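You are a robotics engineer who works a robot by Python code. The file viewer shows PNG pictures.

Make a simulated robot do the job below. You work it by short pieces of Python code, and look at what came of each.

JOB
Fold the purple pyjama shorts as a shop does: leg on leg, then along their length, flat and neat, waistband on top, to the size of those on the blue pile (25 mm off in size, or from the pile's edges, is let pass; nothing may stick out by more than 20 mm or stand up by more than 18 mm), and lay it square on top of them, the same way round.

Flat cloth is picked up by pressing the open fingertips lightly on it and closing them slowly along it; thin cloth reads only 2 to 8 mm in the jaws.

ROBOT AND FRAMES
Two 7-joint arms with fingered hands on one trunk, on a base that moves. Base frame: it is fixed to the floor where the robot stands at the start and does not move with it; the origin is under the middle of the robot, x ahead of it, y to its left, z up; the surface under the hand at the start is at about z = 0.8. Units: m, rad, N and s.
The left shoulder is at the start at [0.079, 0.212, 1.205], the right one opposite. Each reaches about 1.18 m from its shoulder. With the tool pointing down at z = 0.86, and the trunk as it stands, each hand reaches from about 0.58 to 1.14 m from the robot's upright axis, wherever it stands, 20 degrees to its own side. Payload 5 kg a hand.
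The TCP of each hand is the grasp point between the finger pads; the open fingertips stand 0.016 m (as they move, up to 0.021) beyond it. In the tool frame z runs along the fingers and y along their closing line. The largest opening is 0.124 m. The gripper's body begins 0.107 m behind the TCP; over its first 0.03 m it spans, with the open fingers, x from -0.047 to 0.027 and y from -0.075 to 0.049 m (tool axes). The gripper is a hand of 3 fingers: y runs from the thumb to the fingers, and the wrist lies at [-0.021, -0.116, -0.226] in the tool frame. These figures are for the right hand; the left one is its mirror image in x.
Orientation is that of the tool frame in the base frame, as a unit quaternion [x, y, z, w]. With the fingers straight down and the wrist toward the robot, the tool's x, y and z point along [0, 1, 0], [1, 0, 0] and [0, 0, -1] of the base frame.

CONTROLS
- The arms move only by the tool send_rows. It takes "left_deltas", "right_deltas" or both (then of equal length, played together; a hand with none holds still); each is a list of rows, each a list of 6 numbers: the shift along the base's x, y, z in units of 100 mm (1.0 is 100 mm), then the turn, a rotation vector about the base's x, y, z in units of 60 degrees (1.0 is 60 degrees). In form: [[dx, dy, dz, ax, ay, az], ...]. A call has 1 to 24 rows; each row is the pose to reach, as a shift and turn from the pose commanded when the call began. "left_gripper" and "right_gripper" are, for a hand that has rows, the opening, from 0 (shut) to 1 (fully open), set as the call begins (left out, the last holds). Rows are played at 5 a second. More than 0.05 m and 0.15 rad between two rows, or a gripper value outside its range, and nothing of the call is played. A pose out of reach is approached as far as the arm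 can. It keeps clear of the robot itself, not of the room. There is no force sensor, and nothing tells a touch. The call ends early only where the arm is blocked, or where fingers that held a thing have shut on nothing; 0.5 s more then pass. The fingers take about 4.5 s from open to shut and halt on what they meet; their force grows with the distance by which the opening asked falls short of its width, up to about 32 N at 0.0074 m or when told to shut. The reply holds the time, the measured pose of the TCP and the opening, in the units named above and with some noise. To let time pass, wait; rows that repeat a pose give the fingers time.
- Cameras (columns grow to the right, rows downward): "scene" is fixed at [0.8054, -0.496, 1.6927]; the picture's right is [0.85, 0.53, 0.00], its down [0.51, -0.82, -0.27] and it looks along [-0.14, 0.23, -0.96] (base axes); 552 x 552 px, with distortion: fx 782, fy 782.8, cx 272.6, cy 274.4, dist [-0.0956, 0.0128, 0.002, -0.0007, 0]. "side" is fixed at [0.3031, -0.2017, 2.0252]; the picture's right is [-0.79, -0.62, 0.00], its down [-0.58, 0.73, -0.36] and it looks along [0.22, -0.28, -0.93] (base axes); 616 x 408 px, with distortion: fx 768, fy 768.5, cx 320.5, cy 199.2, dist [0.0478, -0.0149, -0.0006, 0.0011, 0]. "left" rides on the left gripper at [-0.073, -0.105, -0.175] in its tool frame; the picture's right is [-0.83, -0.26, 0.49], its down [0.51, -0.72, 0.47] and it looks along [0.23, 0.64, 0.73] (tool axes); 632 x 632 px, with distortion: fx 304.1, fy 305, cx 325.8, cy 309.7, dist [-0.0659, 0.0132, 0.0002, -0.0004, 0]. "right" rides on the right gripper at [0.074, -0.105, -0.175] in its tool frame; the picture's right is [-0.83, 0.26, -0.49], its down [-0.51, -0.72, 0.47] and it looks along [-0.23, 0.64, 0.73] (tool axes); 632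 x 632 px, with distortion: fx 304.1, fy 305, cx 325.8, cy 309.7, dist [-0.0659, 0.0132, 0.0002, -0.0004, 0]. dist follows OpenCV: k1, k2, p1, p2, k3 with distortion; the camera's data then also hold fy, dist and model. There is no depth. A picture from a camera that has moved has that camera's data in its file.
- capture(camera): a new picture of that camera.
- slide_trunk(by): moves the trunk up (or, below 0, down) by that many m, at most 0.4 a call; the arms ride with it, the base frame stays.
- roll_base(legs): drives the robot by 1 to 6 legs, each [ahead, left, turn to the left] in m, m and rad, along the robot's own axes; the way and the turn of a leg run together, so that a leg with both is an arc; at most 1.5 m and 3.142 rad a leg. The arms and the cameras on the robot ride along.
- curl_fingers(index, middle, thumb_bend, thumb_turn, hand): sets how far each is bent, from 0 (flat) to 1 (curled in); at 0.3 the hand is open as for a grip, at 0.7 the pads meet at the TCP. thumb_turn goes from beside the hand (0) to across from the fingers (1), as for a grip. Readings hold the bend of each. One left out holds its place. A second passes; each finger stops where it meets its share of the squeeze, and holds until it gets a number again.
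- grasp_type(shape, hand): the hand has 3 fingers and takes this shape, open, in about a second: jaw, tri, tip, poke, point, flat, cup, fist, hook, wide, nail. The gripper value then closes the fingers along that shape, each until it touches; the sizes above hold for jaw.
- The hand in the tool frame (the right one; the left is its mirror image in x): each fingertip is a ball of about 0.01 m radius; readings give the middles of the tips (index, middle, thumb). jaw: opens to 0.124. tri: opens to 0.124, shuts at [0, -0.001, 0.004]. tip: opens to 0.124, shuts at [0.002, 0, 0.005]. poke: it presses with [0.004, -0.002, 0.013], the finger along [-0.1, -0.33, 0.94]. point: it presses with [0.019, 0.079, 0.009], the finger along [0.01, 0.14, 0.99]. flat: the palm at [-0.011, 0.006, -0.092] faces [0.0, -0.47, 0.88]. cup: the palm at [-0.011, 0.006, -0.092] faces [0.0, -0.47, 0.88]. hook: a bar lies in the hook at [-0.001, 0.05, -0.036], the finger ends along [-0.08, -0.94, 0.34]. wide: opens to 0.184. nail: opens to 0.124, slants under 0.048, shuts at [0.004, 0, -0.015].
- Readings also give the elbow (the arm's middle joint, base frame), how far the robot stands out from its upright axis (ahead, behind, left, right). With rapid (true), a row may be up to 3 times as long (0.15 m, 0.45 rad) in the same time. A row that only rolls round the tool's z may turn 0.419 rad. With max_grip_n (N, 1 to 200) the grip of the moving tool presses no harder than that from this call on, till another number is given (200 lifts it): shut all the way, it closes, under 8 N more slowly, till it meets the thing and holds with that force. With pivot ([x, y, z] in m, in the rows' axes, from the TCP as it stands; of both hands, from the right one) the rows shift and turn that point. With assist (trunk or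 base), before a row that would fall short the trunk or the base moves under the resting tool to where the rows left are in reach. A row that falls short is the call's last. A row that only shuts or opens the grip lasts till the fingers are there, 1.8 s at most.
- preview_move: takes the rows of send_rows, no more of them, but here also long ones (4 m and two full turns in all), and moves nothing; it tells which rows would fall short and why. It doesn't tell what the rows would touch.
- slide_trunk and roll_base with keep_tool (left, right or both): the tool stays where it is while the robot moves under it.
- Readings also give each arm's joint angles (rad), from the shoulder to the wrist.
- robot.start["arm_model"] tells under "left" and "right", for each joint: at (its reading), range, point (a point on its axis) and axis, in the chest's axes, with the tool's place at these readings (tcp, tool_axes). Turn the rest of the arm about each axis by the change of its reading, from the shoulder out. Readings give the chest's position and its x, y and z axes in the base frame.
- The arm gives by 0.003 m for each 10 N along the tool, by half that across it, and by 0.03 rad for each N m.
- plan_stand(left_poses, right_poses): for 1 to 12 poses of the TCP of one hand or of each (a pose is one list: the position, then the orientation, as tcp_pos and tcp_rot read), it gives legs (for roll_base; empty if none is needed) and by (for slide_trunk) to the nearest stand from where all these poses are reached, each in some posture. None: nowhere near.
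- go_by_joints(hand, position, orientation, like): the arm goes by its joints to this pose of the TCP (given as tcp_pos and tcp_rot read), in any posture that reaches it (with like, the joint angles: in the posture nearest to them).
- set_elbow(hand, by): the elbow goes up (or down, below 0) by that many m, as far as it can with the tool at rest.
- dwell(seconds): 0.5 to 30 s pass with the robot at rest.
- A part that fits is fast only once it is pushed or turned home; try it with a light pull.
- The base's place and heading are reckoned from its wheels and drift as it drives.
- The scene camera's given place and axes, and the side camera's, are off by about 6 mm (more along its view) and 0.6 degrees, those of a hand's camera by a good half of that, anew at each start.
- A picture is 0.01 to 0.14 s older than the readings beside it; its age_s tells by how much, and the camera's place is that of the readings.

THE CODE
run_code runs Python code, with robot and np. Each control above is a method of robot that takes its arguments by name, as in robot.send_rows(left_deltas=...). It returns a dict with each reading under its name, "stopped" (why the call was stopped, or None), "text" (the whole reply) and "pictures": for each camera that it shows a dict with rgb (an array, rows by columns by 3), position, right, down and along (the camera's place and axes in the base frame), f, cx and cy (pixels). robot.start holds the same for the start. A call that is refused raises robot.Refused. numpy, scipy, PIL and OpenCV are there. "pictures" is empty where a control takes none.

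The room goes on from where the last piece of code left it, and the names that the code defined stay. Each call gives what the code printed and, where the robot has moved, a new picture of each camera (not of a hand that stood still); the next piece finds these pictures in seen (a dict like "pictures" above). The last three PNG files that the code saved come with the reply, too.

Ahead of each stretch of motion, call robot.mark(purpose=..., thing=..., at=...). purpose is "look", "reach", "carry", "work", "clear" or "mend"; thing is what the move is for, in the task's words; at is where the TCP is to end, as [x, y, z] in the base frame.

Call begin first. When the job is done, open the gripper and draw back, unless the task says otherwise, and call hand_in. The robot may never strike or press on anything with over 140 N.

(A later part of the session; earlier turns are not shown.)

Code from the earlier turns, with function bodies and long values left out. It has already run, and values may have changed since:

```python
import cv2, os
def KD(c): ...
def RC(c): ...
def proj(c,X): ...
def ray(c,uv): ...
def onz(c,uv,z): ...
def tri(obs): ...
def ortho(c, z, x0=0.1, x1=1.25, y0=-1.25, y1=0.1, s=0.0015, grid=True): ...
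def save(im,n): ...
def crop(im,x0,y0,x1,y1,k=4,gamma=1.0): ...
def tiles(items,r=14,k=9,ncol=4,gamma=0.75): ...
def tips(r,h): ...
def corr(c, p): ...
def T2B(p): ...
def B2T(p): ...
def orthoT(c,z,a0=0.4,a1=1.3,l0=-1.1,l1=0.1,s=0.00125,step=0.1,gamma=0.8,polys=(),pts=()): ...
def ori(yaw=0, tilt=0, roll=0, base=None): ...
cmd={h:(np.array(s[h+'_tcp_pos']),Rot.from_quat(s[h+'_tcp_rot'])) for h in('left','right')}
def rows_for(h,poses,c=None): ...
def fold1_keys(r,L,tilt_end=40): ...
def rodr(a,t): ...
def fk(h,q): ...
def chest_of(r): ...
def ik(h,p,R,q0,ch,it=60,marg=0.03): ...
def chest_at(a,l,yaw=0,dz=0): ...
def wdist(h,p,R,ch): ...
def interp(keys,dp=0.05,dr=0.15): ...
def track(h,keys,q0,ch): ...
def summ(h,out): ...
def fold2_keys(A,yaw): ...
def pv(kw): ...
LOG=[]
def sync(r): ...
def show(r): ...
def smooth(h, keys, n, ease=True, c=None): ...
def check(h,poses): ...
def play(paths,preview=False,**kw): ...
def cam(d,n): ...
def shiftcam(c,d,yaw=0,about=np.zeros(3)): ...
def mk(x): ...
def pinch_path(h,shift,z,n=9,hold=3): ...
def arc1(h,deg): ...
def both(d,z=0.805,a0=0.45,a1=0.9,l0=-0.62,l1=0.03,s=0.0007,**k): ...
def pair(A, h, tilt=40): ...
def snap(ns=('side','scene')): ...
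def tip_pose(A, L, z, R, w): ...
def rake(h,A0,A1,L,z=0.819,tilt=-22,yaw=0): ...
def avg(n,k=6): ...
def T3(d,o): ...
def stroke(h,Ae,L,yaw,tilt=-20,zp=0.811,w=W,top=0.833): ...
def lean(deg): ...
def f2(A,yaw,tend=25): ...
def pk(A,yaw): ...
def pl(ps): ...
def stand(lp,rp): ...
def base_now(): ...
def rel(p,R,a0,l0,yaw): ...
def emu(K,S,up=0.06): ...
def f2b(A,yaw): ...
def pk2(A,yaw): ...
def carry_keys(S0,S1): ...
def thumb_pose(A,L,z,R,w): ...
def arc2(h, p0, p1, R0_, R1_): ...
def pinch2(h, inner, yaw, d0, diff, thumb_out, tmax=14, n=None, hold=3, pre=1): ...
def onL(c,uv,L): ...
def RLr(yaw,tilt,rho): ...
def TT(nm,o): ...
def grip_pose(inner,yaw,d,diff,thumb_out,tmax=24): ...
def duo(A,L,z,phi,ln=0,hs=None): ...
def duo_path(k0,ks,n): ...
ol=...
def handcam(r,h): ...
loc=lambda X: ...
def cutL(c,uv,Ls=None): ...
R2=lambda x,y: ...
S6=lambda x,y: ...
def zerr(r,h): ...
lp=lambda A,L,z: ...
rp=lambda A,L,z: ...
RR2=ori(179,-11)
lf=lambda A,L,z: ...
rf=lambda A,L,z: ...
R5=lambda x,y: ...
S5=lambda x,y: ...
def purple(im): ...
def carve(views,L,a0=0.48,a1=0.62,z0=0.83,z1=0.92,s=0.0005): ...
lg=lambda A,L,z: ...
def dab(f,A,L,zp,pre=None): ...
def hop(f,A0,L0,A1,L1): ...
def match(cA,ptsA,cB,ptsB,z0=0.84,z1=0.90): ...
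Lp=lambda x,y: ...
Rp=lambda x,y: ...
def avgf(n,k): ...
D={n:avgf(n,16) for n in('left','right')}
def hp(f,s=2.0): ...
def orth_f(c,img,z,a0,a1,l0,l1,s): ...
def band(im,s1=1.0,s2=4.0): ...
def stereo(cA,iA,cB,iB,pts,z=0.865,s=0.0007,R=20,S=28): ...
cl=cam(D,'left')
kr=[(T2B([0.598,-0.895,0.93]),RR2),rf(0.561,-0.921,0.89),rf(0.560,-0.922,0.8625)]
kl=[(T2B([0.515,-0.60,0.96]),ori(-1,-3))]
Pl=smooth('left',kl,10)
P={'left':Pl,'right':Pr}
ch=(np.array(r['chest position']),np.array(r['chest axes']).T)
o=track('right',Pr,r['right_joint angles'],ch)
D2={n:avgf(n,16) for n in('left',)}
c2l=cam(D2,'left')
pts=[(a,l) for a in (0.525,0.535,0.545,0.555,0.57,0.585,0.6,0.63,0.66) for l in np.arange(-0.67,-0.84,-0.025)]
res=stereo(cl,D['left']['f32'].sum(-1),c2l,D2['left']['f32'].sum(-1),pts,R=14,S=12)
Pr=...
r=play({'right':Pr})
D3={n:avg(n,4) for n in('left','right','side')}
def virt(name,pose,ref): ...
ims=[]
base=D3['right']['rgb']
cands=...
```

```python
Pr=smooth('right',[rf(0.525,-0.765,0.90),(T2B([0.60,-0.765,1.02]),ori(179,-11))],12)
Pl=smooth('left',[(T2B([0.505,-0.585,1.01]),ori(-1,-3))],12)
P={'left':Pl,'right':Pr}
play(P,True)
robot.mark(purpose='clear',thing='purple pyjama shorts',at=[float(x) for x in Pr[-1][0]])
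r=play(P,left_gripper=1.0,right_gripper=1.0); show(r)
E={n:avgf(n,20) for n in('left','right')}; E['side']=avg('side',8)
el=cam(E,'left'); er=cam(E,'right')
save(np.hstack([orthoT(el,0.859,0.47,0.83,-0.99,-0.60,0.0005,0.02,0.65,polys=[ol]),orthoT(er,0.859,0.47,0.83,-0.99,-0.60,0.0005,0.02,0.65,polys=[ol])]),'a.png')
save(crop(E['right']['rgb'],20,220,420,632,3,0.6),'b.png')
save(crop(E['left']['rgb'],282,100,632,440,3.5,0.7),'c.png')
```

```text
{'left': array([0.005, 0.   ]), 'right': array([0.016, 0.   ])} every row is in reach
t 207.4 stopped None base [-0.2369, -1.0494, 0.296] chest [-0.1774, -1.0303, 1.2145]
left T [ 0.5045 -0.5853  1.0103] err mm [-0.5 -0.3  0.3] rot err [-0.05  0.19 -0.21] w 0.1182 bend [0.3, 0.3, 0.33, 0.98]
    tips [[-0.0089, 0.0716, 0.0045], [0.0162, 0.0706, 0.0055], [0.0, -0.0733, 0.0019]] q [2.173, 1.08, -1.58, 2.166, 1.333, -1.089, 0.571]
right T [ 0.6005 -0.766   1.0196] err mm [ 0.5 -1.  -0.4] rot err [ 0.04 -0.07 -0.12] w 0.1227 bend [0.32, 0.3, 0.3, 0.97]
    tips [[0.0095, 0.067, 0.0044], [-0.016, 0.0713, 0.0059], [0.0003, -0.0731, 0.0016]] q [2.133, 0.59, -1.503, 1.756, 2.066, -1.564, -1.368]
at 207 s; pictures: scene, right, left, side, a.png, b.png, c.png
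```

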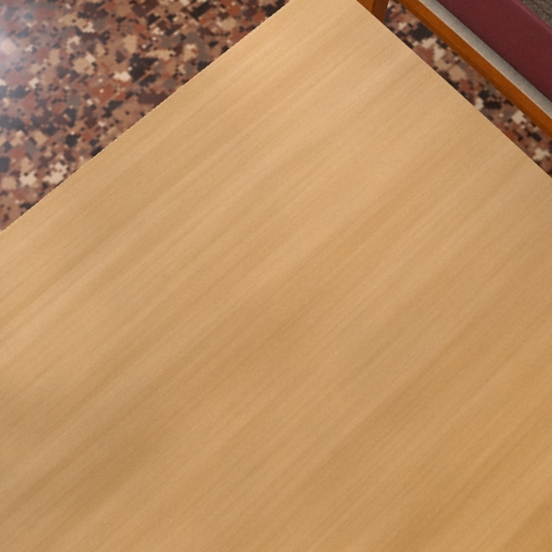

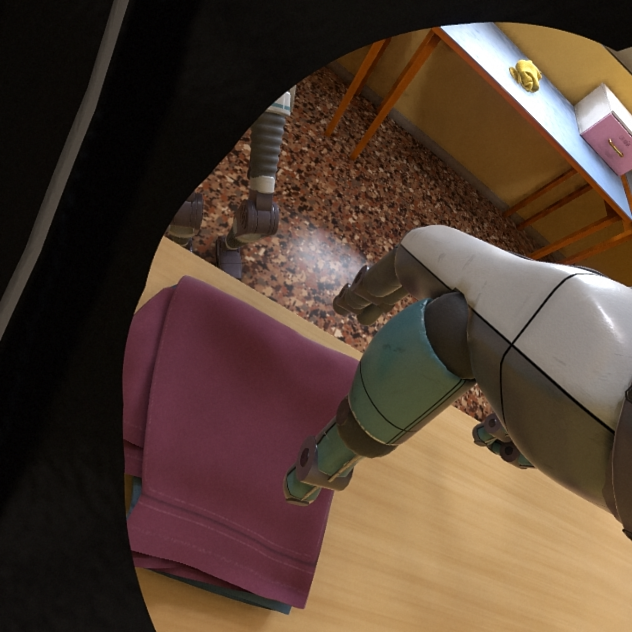

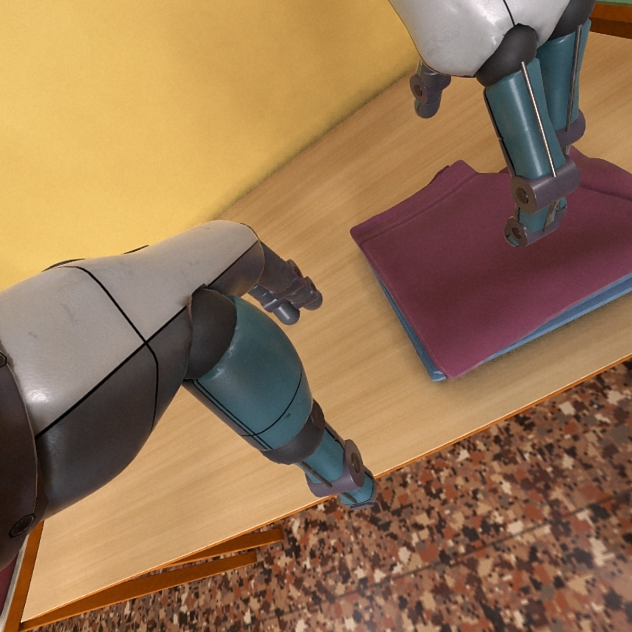

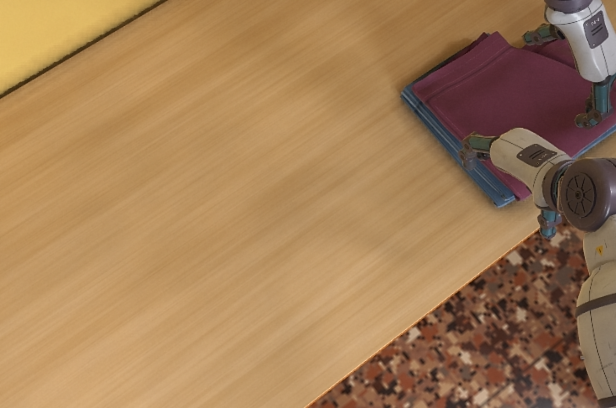

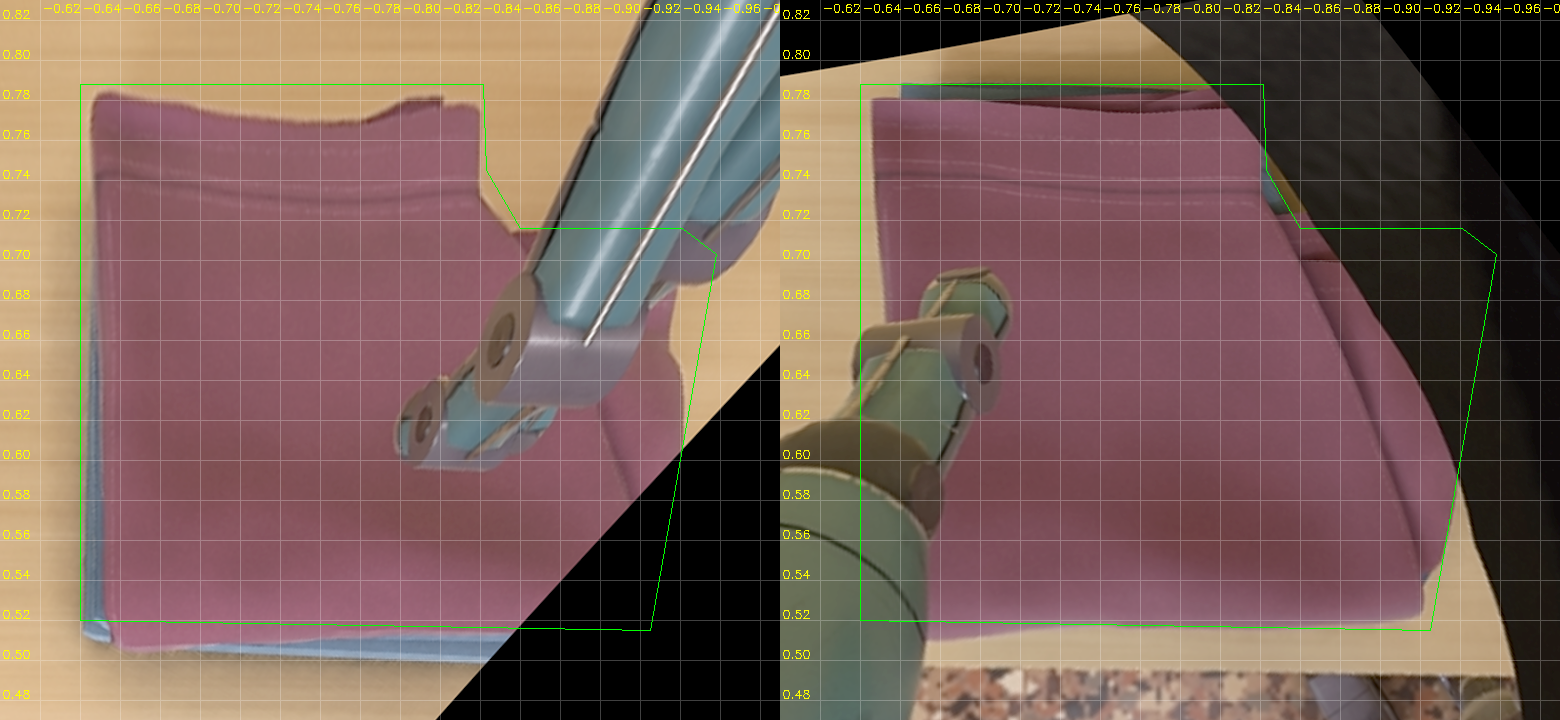

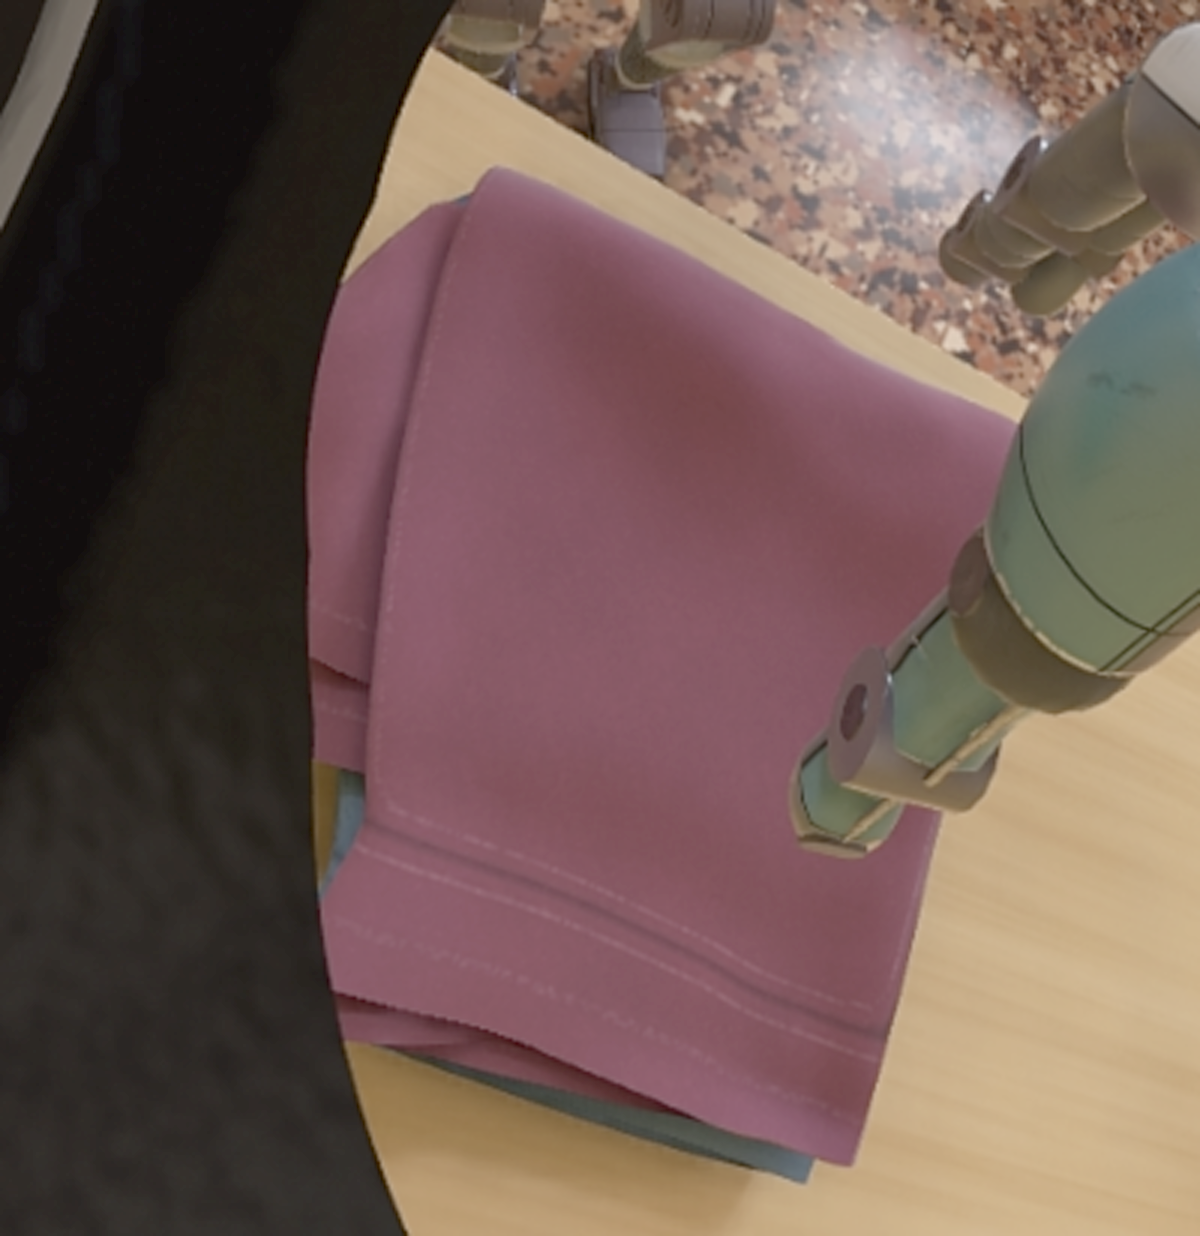

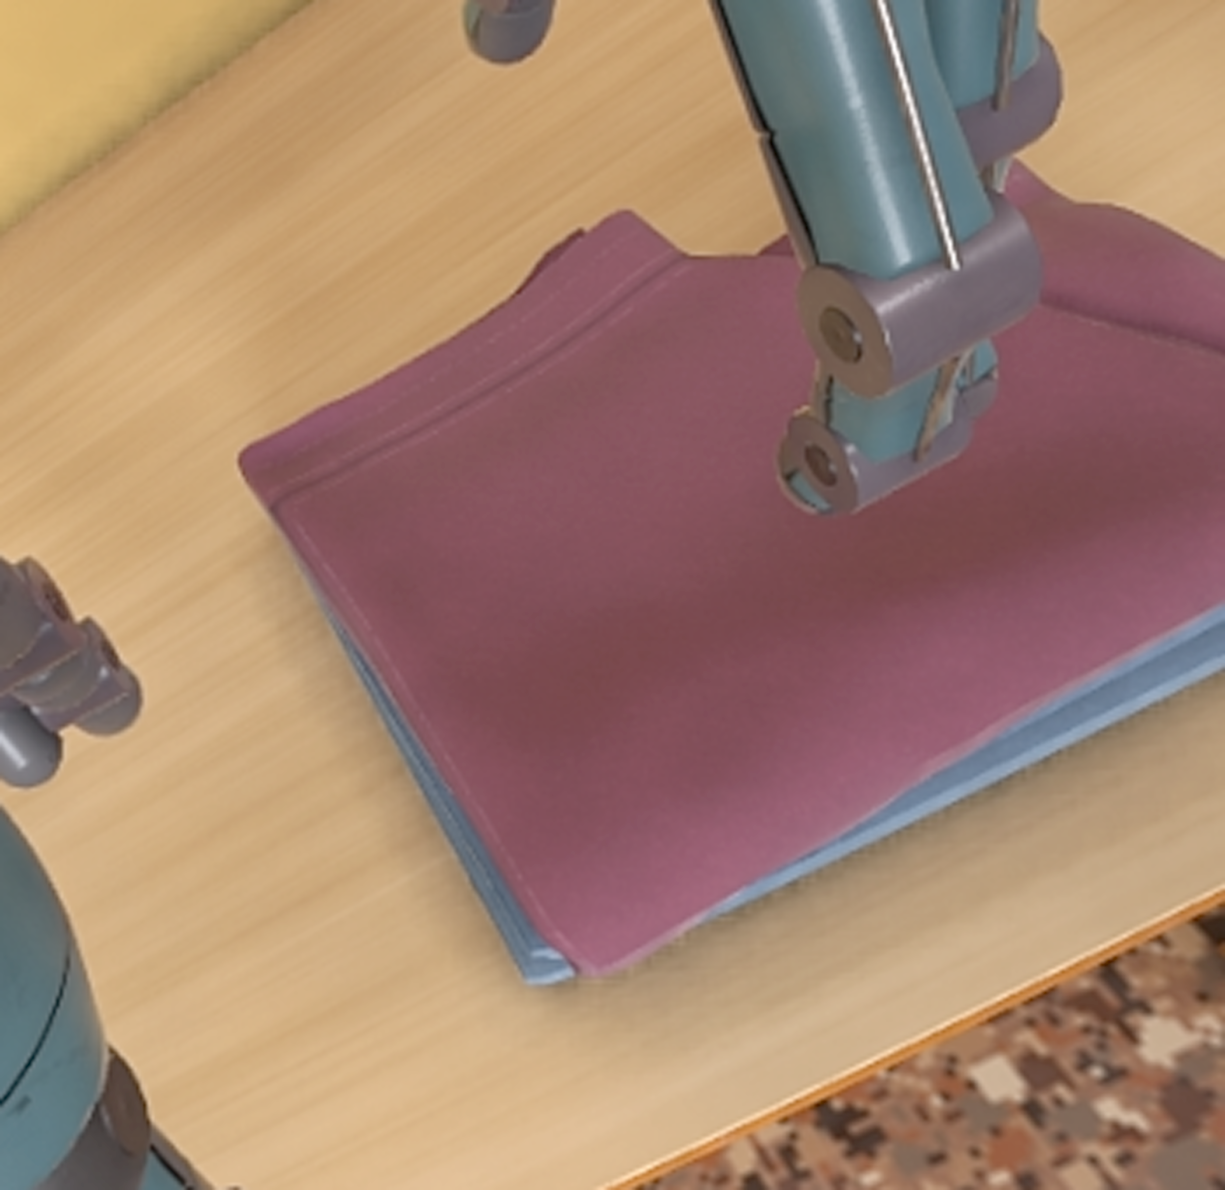

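```python
pts=[(a,l) for a in (0.53,0.54,0.55,0.565,0.58,0.6,0.66,0.70,0.755) for l in np.arange(-0.69,-0.89,-0.025)]
res=stereo(el,E['left']['f32'].sum(-1),er,E['right']['f32'].sum(-1),pts,R=16,S=22)
rows={}
for (X,m,e) in res:
    if m>0.33 and np.abs(e).max()<1.3: print(np.round(X,4),round(m,2),np.abs(e).max())
cs=cam(E,'side')
save(orthoT(cs,0.857,0.47,0.83,-0.99,-0.60,0.0005,0.02,0.65,polys=[ol]),'a.png')
save(np.hstack([crop(robot.start['pictures']['side']['rgb'],0,0,616,408,1.3,0.8),crop(E['side']['rgb'],0,0,616,408,1.3,0.8)]),'b.png')
```

```text
[ 0.5293 -0.714   0.8674] 0.44 0.5
[ 0.539  -0.714   0.8674] 0.73 0.5
[ 0.539  -0.739   0.8674] 0.62 0.5
[ 0.539  -0.764   0.8674] 0.44 0.5
[ 0.5386 -0.7879  0.8684] 0.41 0.6
[ 0.5379 -0.8122  0.8699] 0.36 0.4
[ 0.5382 -0.8376  0.8689] 0.48 0.4
[ 0.549  -0.6895  0.8684] 0.37 0.5
[ 0.5494 -0.714   0.8674] 0.76 0.4
[ 0.5494 -0.739   0.8674] 0.76 0.5
[ 0.5486 -0.7636  0.869 ] 0.69 0.3
[ 0.5478 -0.7869  0.8709] 0.62 0.5
[ 0.5475 -0.8115  0.8715] 0.74 0.3
[ 0.5486 -0.8376  0.8689] 0.56 0.3
[ 0.564  -0.6897  0.8674] 0.33 0.4
[ 0.5644 -0.714   0.8668] 0.6 0.6
[ 0.5644 -0.7393  0.8664] 0.66 0.4
[ 0.5636 -0.7636  0.8684] 0.56 0.5
[ 0.5627 -0.7869  0.8703] 0.51 0.7
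[ 0.5644 -0.839   0.8664] 0.33 0.4
[ 0.5653 -0.8655  0.8644] 0.5 0.2
[ 0.5807 -0.7145  0.8648] 0.41 0.4
[ 0.5807 -0.7397  0.8648] 0.41 0.5
[ 0.5807 -0.7649  0.8648] 0.34 0.5
[ 0.5821 -0.8417  0.8618] 0.35 0.3
[ 0.5816 -0.8664  0.8628] 0.54 0.4
[ 0.5802 -0.8893  0.8653] 0.57 0.3
[ 0.6035 -0.7157  0.8591] 0.42 0.2
[ 0.6029 -0.7406  0.8606] 0.54 0.6
[ 0.6024 -0.7661  0.8612] 0.6 0.4
[ 0.6014 -0.8669  0.8624] 0.39 0.1
[ 0.5994 -0.8896  0.8656] 0.68 0.2
[ 0.6661 -0.7417  0.8575] 0.74 0.3
[ 0.6655 -0.7674  0.8581] 0.76 0.1
[ 0.6655 -0.7924  0.8581] 0.75 0.2
[ 0.6655 -0.8181  0.8582] 0.79 0.2
[ 0.7069 -0.6909  0.8575] 0.4 0.2
[ 0.7078 -0.7162  0.8565] 0.38 0.2
[ 0.7093 -0.7424  0.8549] 0.45 0.3
[ 0.7077 -0.7678  0.8566] 0.4 0.2
[ 0.7062 -0.7924  0.8582] 0.51 0.2
[ 0.7068 -0.8182  0.8576] 0.61 0.4
[ 0.7691 -0.6915  0.8522] 0.66 0.2
[ 0.7661 -0.7935  0.8551] 0.49 0.4
[ 0.7608 -0.8174  0.8599] 0.58 0.1
at 207 s; pictures: a.png, b.png
```

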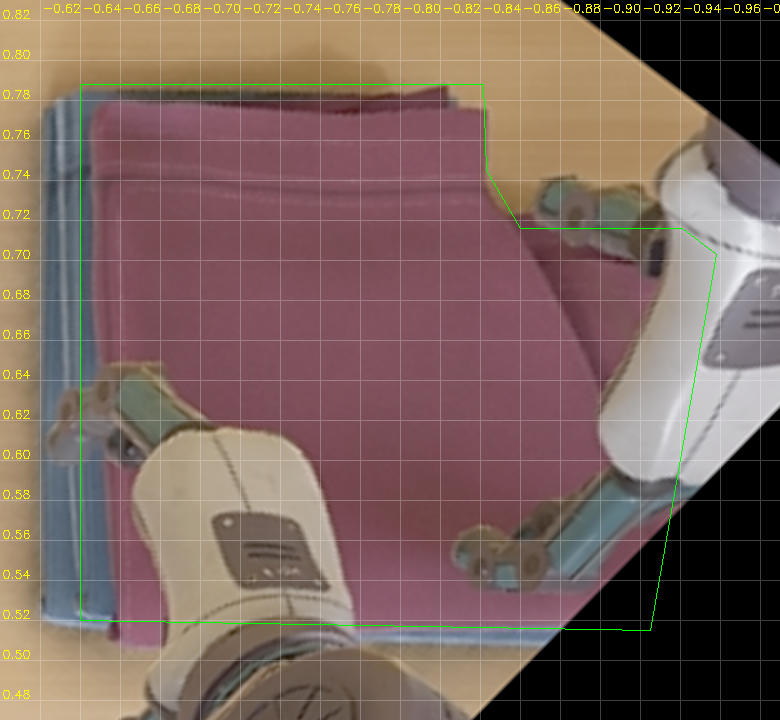

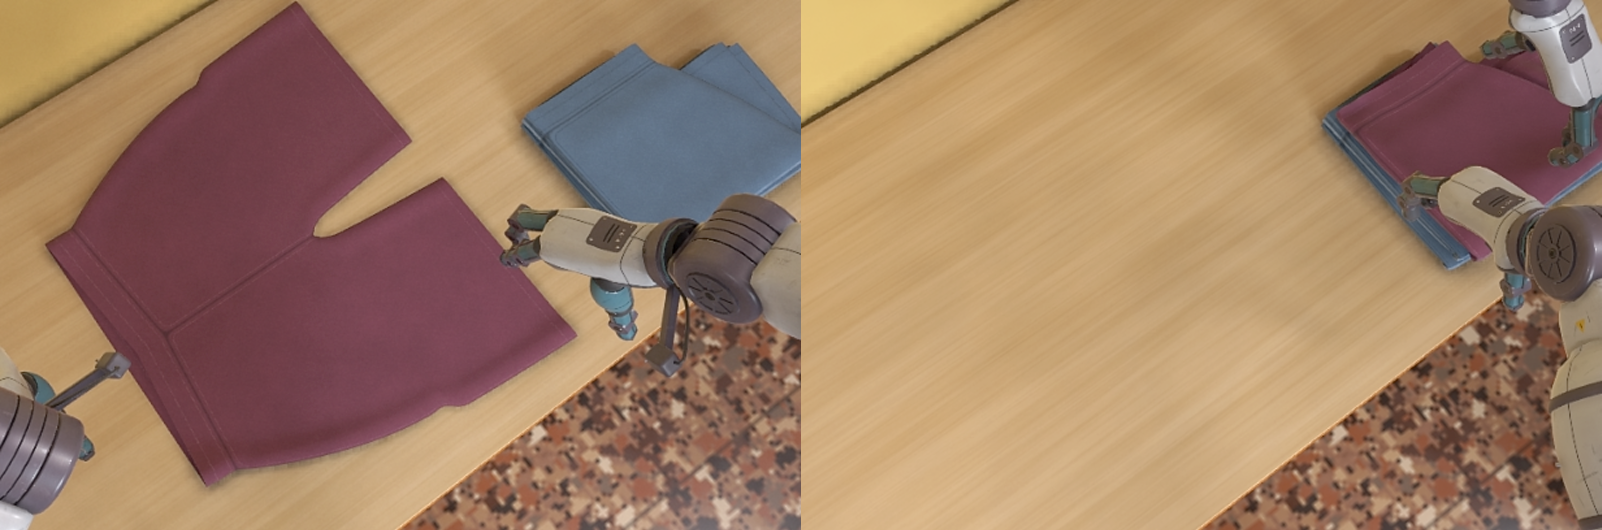

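```python
w1=0.122
rg=lambda A,L,z:tip_pose(A,L,z,RR2,w1)
Pa=smooth('right',[rg(0.550,-0.797,0.91),rg(0.551,-0.799,0.864)],11)
play({'right':Pa},True)
robot.mark(purpose='work',thing='cross fold of the purple pyjama shorts',at=[float(x) for x in Pa[-1][0]])
r=play({'right':Pa}); print(zerr(r,'right'),np.round(B2T(tips(r,'right')),4))
Pb=smooth('right',[rg(0.551,-0.799,0.90),(T2B([0.585,-0.80,1.01]),ori(175,-11))],11)
play({'right':Pb},True)
robot.mark(purpose='clear',thing='purple pyjama shorts',at=[float(x) for x in Pb[-1][0]])
r=play({'right':Pb}); show(r)
F={n:avgf(n,20) for n in('left','right')}; F['side']=avg('side',8)
fl=cam(F,'left'); fr=cam(F,'right')
pts=[(a,l) for a in (0.54,0.55,0.565,0.58,0.6,0.66) for l in np.arange(-0.69,-0.89,-0.025)]
res=stereo(fl,F['left']['f32'].sum(-1),fr,F['right']['f32'].sum(-1),pts,R=16,S=22)
for (X,m,e) in res:
    if m>0.33 and np.abs(e).max()<1.3: print(np.round(X,4),round(m,2),np.abs(e).max())
save(np.hstack([orthoT(fl,0.859,0.47,0.83,-0.99,-0.60,0.0005,0.02,0.65,polys=[ol]),orthoT(fr,0.859,0.47,0.83,-0.99,-0.60,0.0005,0.02,0.65,polys=[ol])]),'a.png')
save(crop(F['right']['rgb'],20,220,420,632,3,0.6),'b.png')
```

```text
{'right': array([0.017, 0.   ])} every row is in reach
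5.006263611951667 [[ 0.5515 -0.8066  0.871 ]
 [ 0.5516 -0.7828  0.8694]
 [ 0.6927 -0.8023  0.8986]]
{'right': array([0.016, 0.011])} every row is in reach
t 212.9 stopped None base [-0.2369, -1.0494, 0.296] chest [-0.1776, -1.0303, 1.2162]
left T [ 0.5052 -0.5855  1.01  ] err mm [ 0.2 -0.5  0. ] rot err [-0.05  0.19 -0.21] w 0.1182 bend [0.3, 0.3, 0.33, 0.98]
    tips [[-0.0089, 0.0716, 0.0045], [0.0162, 0.0706, 0.0055], [0.0, -0.0733, 0.0019]] q [2.168, 1.077, -1.581, 2.164, 1.33, -1.087, 0.574]
right T [ 0.5857 -0.8006  1.0098] err mm [ 0.7 -0.6 -0.2] rot err [-0.11 -0.13  0.32] w 0.1224 bend [0.3, 0.3, 0.3, 0.97]
    tips [[0.0087, 0.0715, 0.0045], [-0.0145, 0.0709, 0.0048], [-0.0003, -0.0722, 0.002]] q [2.114, 0.668, -1.501, 1.868, 2.049, -1.52, -1.286]
[ 0.5385 -0.7386  0.8689] 0.55 0.6
[ 0.5385 -0.7635  0.8689] 0.45 0.6
[ 0.5385 -0.7877  0.8689] 0.45 0.6
[ 0.5381 -0.8121  0.8699] 0.55 0.7
[ 0.5385 -0.8375  0.8689] 0.65 0.7
[ 0.5493 -0.7386  0.8684] 0.65 0.8
[ 0.5485 -0.7635  0.8694] 0.59 0.3
[ 0.5485 -0.7873  0.8699] 0.69 0.6
[ 0.5485 -0.8125  0.8694] 0.6 0.4
[ 0.5489 -0.838   0.8684] 0.55 0.4
[ 0.5493 -0.8625  0.8683] 0.35 1.0
[ 0.5698 -0.6925  0.8528] 0.34 1.2
[ 0.5639 -0.7389  0.868 ] 0.59 0.5
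[ 0.5635 -0.7635  0.8689] 0.55 0.6
[ 0.563  -0.7877  0.8694] 0.49 0.3
[ 0.5638 -0.8127  0.8684] 0.35 0.9
[ 0.5817 -0.7402  0.863 ] 0.33 0.4
[ 0.5812 -0.7902  0.8636] 0.37 0.2
[ 0.5827 -0.8166  0.861 ] 0.48 0.4
[ 0.6031 -0.7666  0.86  ] 0.53 0.4
[ 0.6031 -0.7915  0.86  ] 0.56 0.4
[ 0.6032 -0.8175  0.8596] 0.52 0.1
[ 0.665  -0.767   0.8591] 0.42 0.3
[ 0.665  -0.7919  0.8591] 0.73 0.3
[ 0.665  -0.8176  0.8591] 0.74 0.4
[ 0.6642 -0.8426  0.8601] 0.6 0.4
at 213 s; pictures: scene, right, side, a.png, b.png
```

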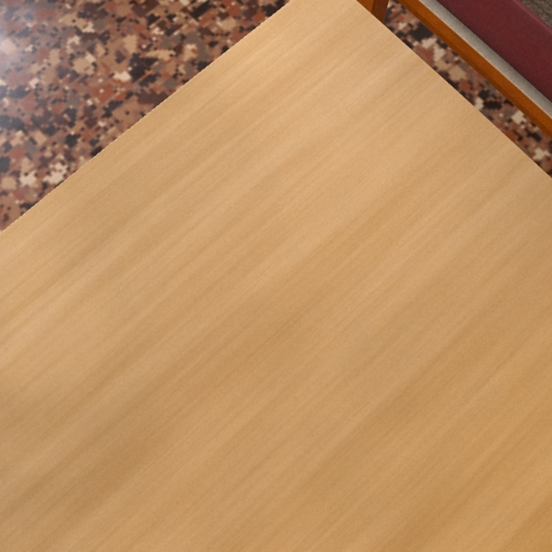

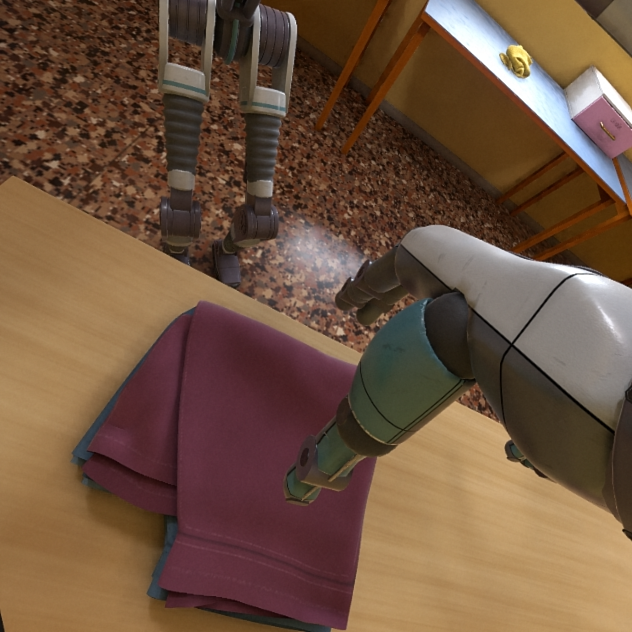

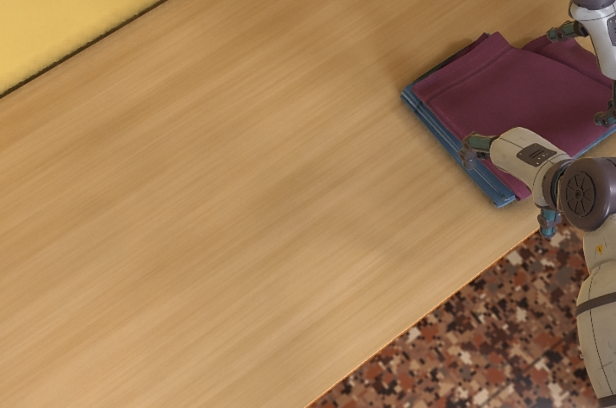

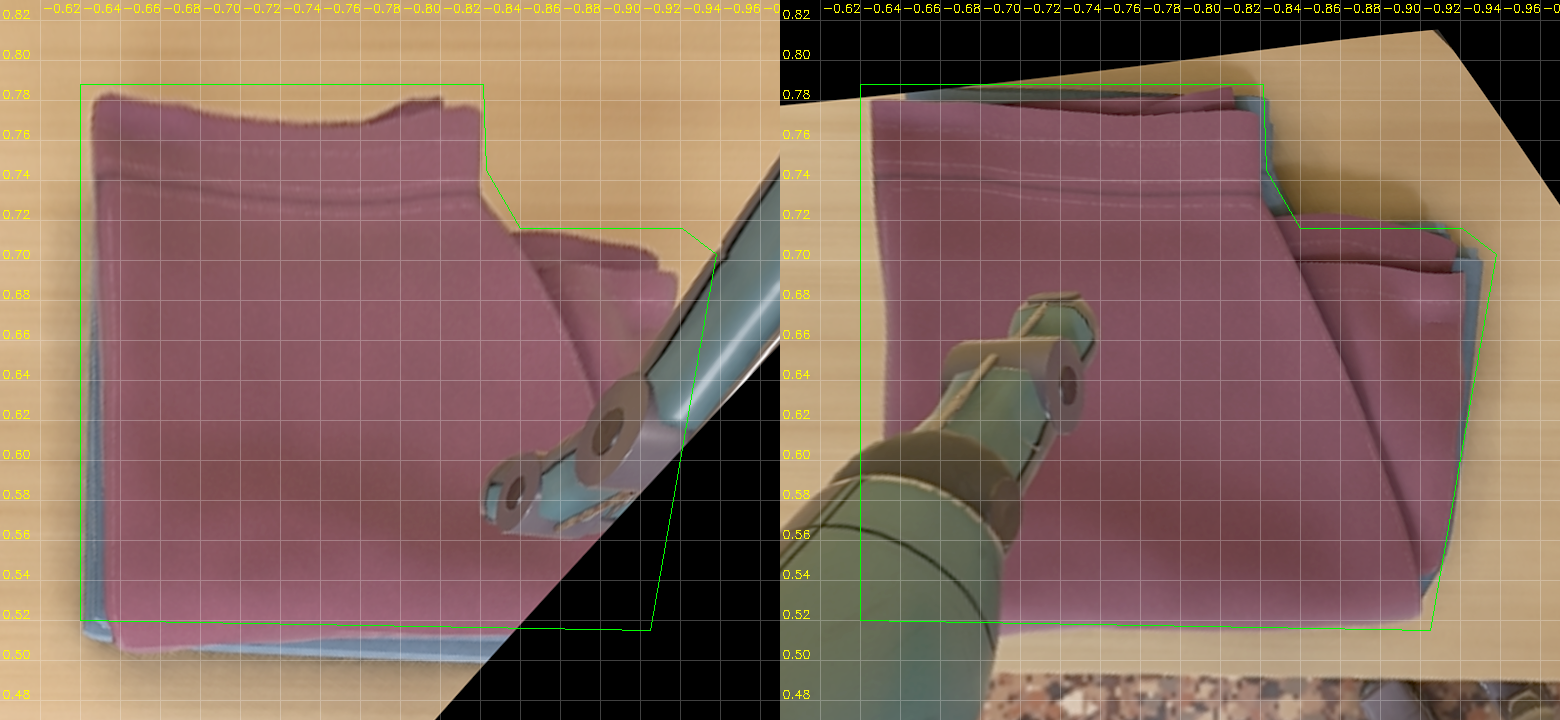

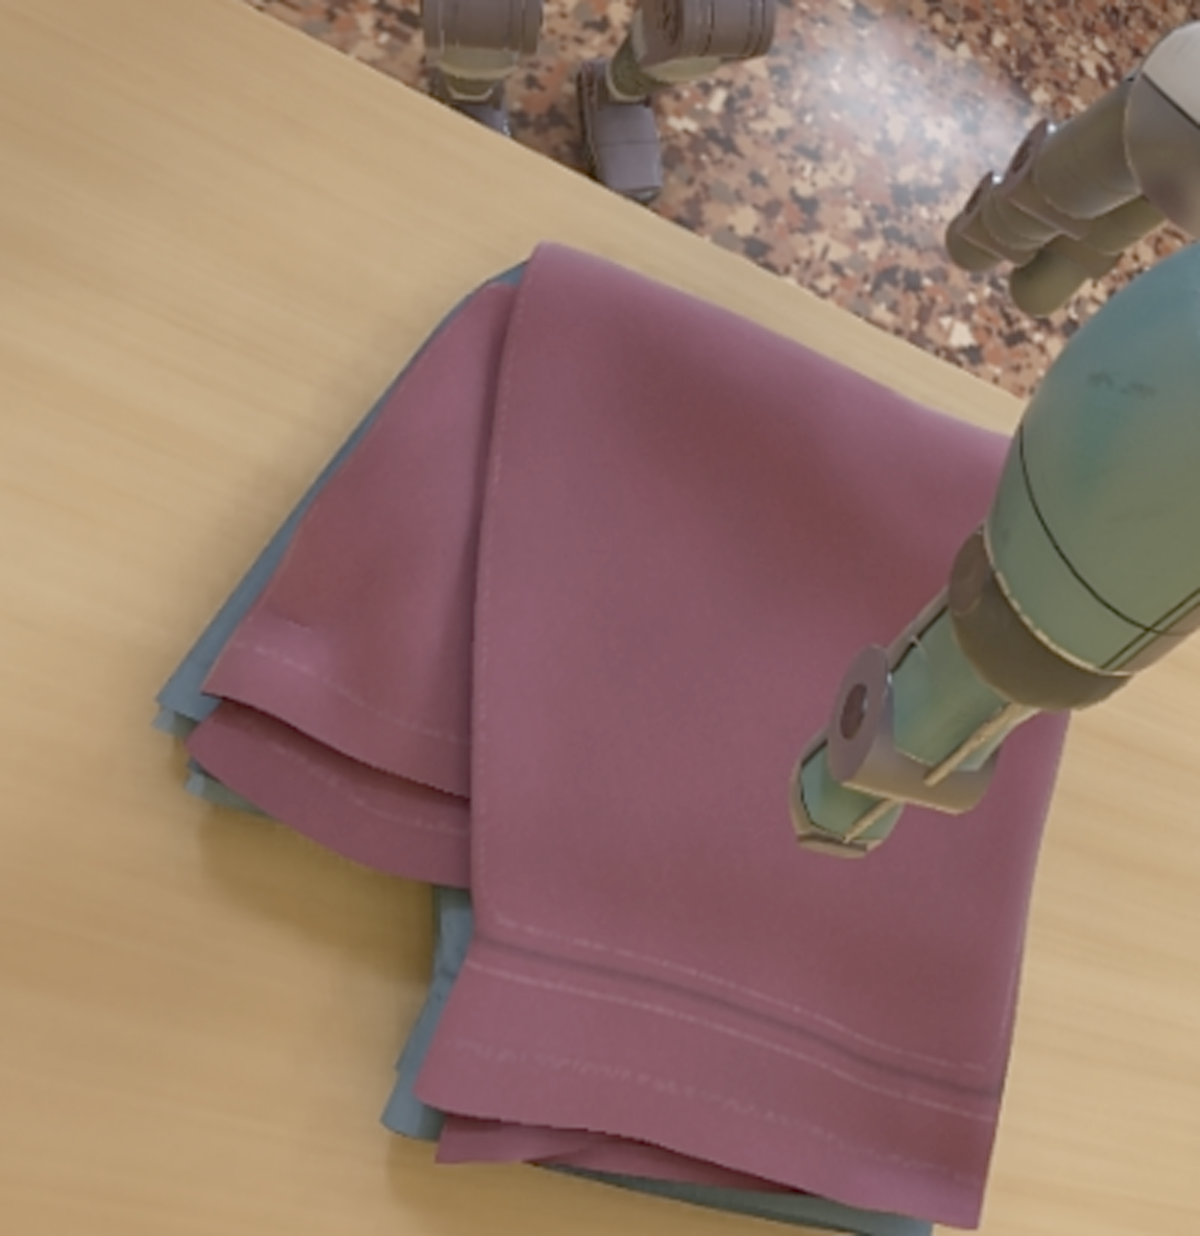

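```python
save(np.hstack([crop(E['left']['rgb'],532,110,632,230,7,0.6),crop(F['right']['rgb'],60,290,220,530,3.5,0.6)]),'a.png')
ims=[orthoT(c,0.862,0.52,0.74,-0.97,-0.84,0.0003,0.02,0.6) for c in(el,fr,cam(F,'side'),cam(D3,'left'))]
save(np.hstack(ims),'b.png')
pts=[(a,l) for a in (0.58,0.6,0.62,0.64,0.66) for l in (-0.91,-0.92)]
res=stereo(el,E['left']['f32'].sum(-1),fr,F['right']['f32'].sum(-1),pts,R=12,S=22)
for (X,m,e) in res: print(np.round(X,4),round(m,2),np.abs(e).max())
a=robot.start['pictures']['side']['rgb']; b=F['side']['rgb']
save(np.hstack([crop(a,392,70,462,170,7,0.7),crop(b,392,70,462,170,7,0.7)]),'c.png')
```

```text
[ 0.5899 -0.9226  0.8479] 0.48 1.3
[ 0.5725 -0.9223  0.8719] 0.44 11.4
[ 0.5984 -0.9089  0.867 ] 0.88 0.6
[ 0.5982 -0.9175  0.8678] 0.54 0.0
[ 0.6183 -0.9078  0.8678] 0.8 0.1
[ 0.6177 -0.9168  0.8688] 0.48 0.1
[ 0.6346 -0.9093  0.8695] 0.34 3.7
[ 0.6323 -0.9137  0.8742] 0.43 1.7
[ 0.6527 -0.898   0.8773] 0.37 3.5
[ 0.6499 -0.9054  0.8804] 0.45 2.8
at 213 s; pictures: a.png, b.png, c.png
```

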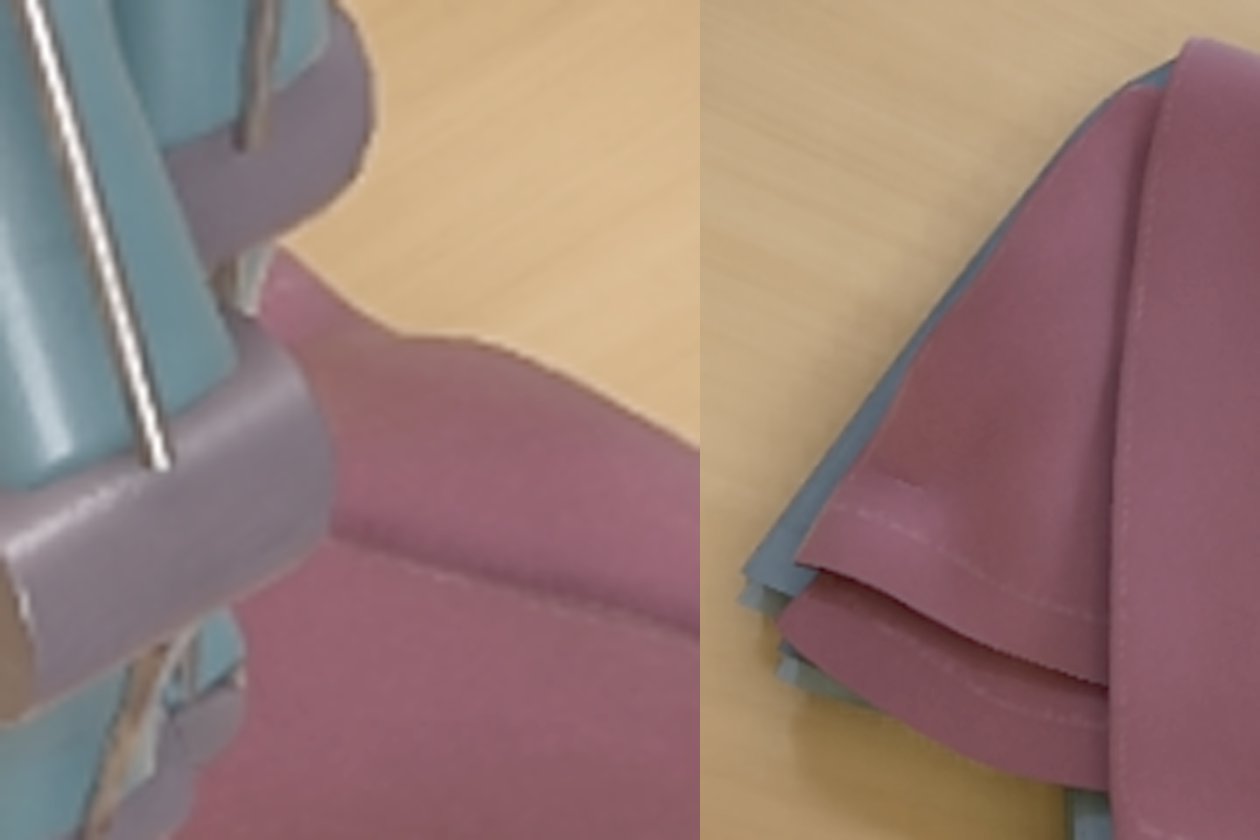

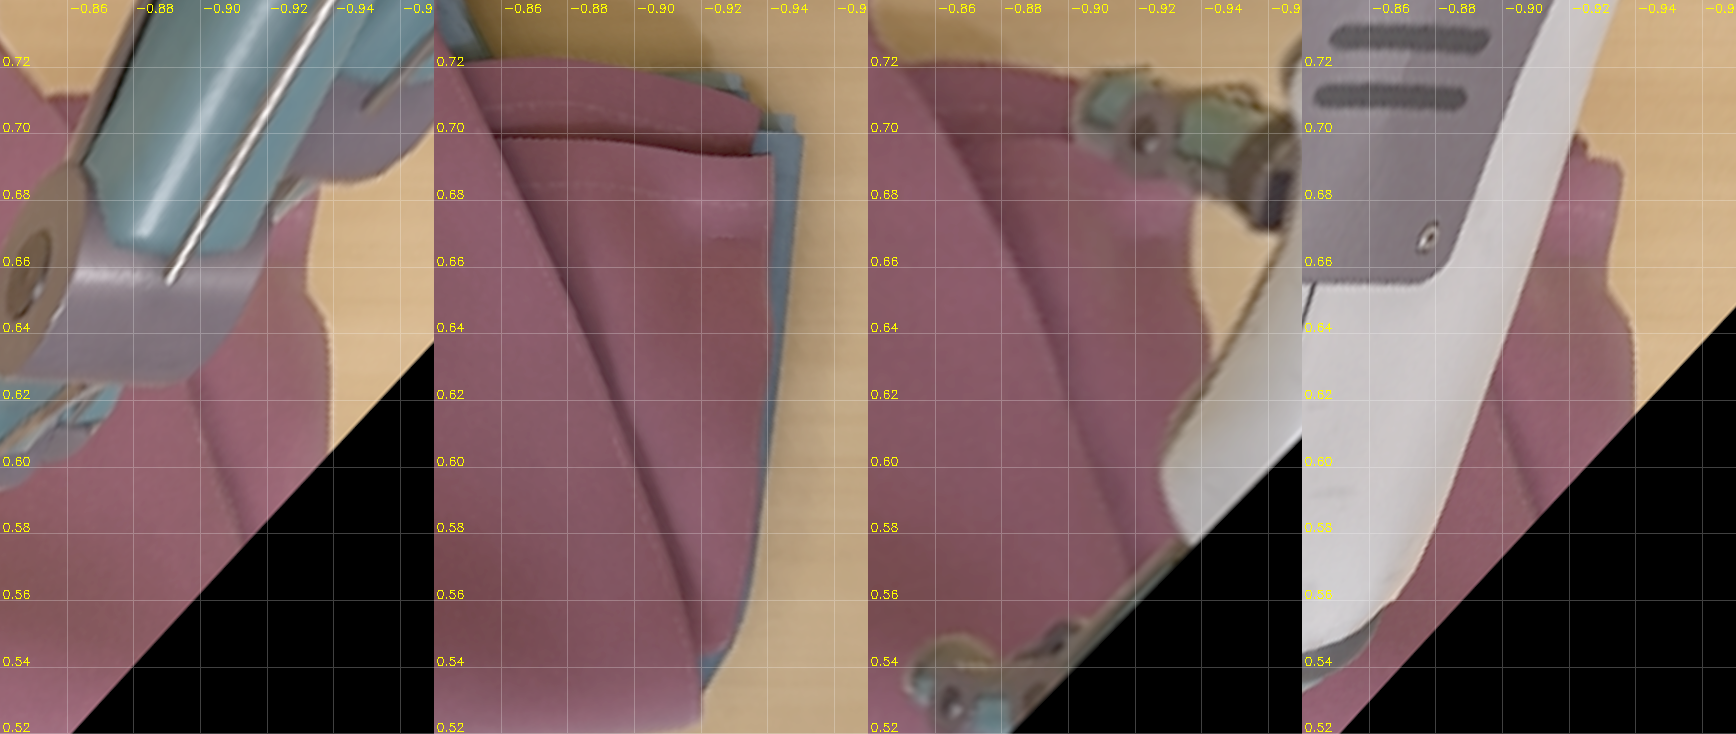

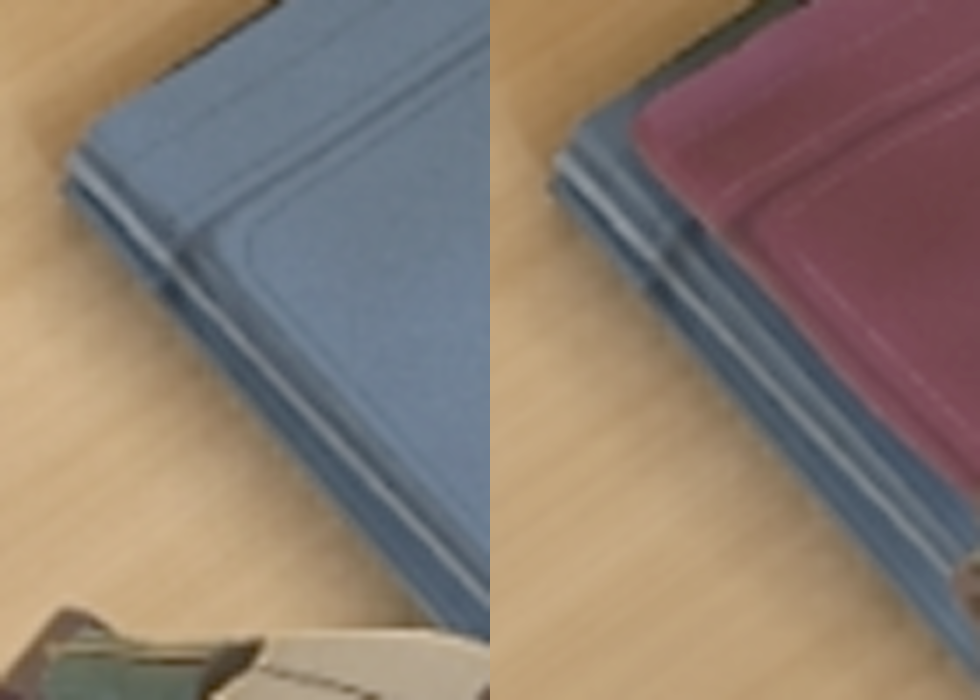

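```python
g=dict(globals())
for k,v in g.items():
    if isinstance(v,dict) and any(isinstance(x,dict) and 'rgb' in x for x in v.values()):
        print(k,{n:(np.round(B2T(np.array(x['position'])),2).tolist() if n in('left','right') else '') for n,x in v.items() if isinstance(x,dict) and 'rgb' in x})
```

```text
seen {'scene': '', 'right': [0.65, -0.88, 1.2], 'left': [0.41, -0.66, 1.19], 'side': ''}
P0 {'scene': '', 'right': [0.41, -0.42, 1.2], 'left': [0.68, -0.05, 1.18], 'side': ''}
F {'left': [0.41, -0.66, 1.19], 'right': [0.65, -0.88, 1.2], 'side': ''}
C0 {'side': '', 'left': [0.39, -0.77, 1.02], 'right': [0.59, -0.95, 1.09]}
P1 {'scene': '', 'right': [0.37, -0.51, 1.2], 'left': [0.74, -0.22, 1.19], 'side': ''}
P2 {'scene': '', 'right': [1.02, -0.41, 1.04], 'left': [0.91, -0.13, 1.04], 'side': ''}
P3 {'scene': '', 'right': [0.39, -0.4, 0.95], 'left': [0.5, -0.13, 0.92], 'side': ''}
P4 {'scene': '', 'right': [0.6, -0.4, 1.11], 'left': [0.62, -0.13, 1.01], 'side': ''}
P5 {'scene': '', 'right': [0.39, -0.4, 0.92], 'left': [0.49, -0.13, 0.91], 'side': ''}
P6 {'scene': '', 'right': [0.49, -0.49, 1.13], 'left': [0.55, -0.07, 1.12], 'side': ''}
A6 {'left': [0.55, -0.07, 1.12], 'right': [0.49, -0.49, 1.13], 'side': '', 'scene': ''}
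A7 {'left': [0.52, -0.14, 1.08], 'right': [0.46, -0.35, 1.08], 'side': '', 'scene': ''}
A8 {'left': [0.51, 0.15, 1.1], 'right': [0.57, -0.27, 1.11], 'side': '', 'scene': ''}
A9 {'left': [0.6, 0.07, 1.01], 'right': [0.71, -0.14, 1.03], 'side': '', 'scene': ''}
A10 {'left': [0.6, 0.08, 0.96], 'right': [0.71, -0.13, 1.01]}
A11 {'left': [0.6, 0.0, 1.06], 'right': [0.71, -0.21, 1.1], 'side': '', 'scene': ''}
A12 {'left': [0.61, 0.19, 0.91], 'right': [0.71, -0.17, 1.07], 'side': '', 'scene': ''}
A13 {'left': [0.58, 0.08, 0.92], 'right': [0.71, -0.17, 1.07], 'side': '', 'scene': ''}
A14 {'left': [0.58, 0.11, 0.9], 'right': [0.71, -0.17, 1.07]}
A15 {'left': [0.6, -0.49, 1.06], 'right': [0.72, -0.7, 0.98], 'side': '', 'scene': ''}
A16 {'left': [0.59, -0.53, 1.1], 'right': [0.72, -0.74, 1.02], 'side': '', 'scene': ''}
A17 {'left': [0.7, -0.21, 1.02], 'right': [0.52, -0.42, 1.05], 'side': '', 'scene': ''}
A18 {'left': [0.7, -0.21, 0.96], 'right': [0.53, -0.43, 1.01]}
A19 {'left': [0.68, -0.79, 1.29], 'side': ''}
A20 {'left': [0.48, -0.77, 1.11], 'side': '', 'right': [0.68, -0.94, 1.16]}
A21 {'left': [0.43, -0.77, 1.04], 'side': '', 'right': [0.63, -0.95, 1.08]}
A22 {'left': [0.39, -0.77, 1.02], 'side': '', 'right': [0.59, -0.95, 1.09]}
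C1 {'side': '', 'left': [0.39, -0.77, 1.02], 'right': [0.58, -0.95, 1.09]}
C2 {'side': '', 'left': [0.64, -0.74, 1.05], 'right': [0.85, -0.89, 1.11]}
C3 {'side': '', 'left': [0.64, -0.73, 1.02], 'right': [0.84, -0.89, 1.07]}
C4 {'side': '', 'left': [0.66, -0.73, 1.02], 'right': [0.86, -0.89, 1.07]}
C5 {'side': '', 'left': [0.64, -0.73, 1.07], 'right': [0.85, -0.89, 1.11]}
C6 {'side': '', 'left': [0.43, -0.83, 1.12], 'right': [0.65, -0.97, 1.13]}
C7 {'side': '', 'left': [0.42, -0.84, 1.06], 'right': [0.64, -0.97, 1.07]}
C8 {'side': '', 'left': [0.66, -0.76, 1.07], 'right': [0.64, -0.97, 1.07]}
C9 {'side': '', 'left': [0.67, -0.75, 1.07], 'right': [0.64, -0.97, 1.07]}
C10 {'side': '', 'left': [0.68, -0.75, 1.07], 'right': [0.64, -0.97, 1.07]}
C11 {'side': '', 'left': [0.66, -0.76, 1.07]}
C12 {'side': '', 'left': [0.67, -0.75, 1.07], 'right': [0.64, -0.97, 1.07]}
C13 {'side': '', 'left': [0.68, -0.75, 1.07], 'right': [0.64, -0.97, 1.07]}
C14 {'side': '', 'left': [0.42, -0.79, 1.11], 'right': [0.64, -0.93, 1.11]}
C15 {'side': '', 'left': [0.42, -0.75, 1.06], 'right': [0.63, -0.89, 1.07]}
C16 {'side': '', 'left': [0.42, -0.73, 1.13], 'right': [0.67, -0.91, 1.14]}
D {'left': [0.42, -0.73, 1.13], 'right': [0.67, -0.91, 1.14]}
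D2 {'left': [0.42, -0.67, 1.14], 'right': [0.66, -1.0, 1.07], 'side': ''}
D3 {'left': [0.42, -0.67, 1.14], 'right': [0.63, -0.84, 1.07], 'side': ''}
E {'left': [0.41, -0.66, 1.19], 'right': [0.67, -0.84, 1.21], 'side': ''}
at 213 s; pictures: none, as the robot has not moved
```

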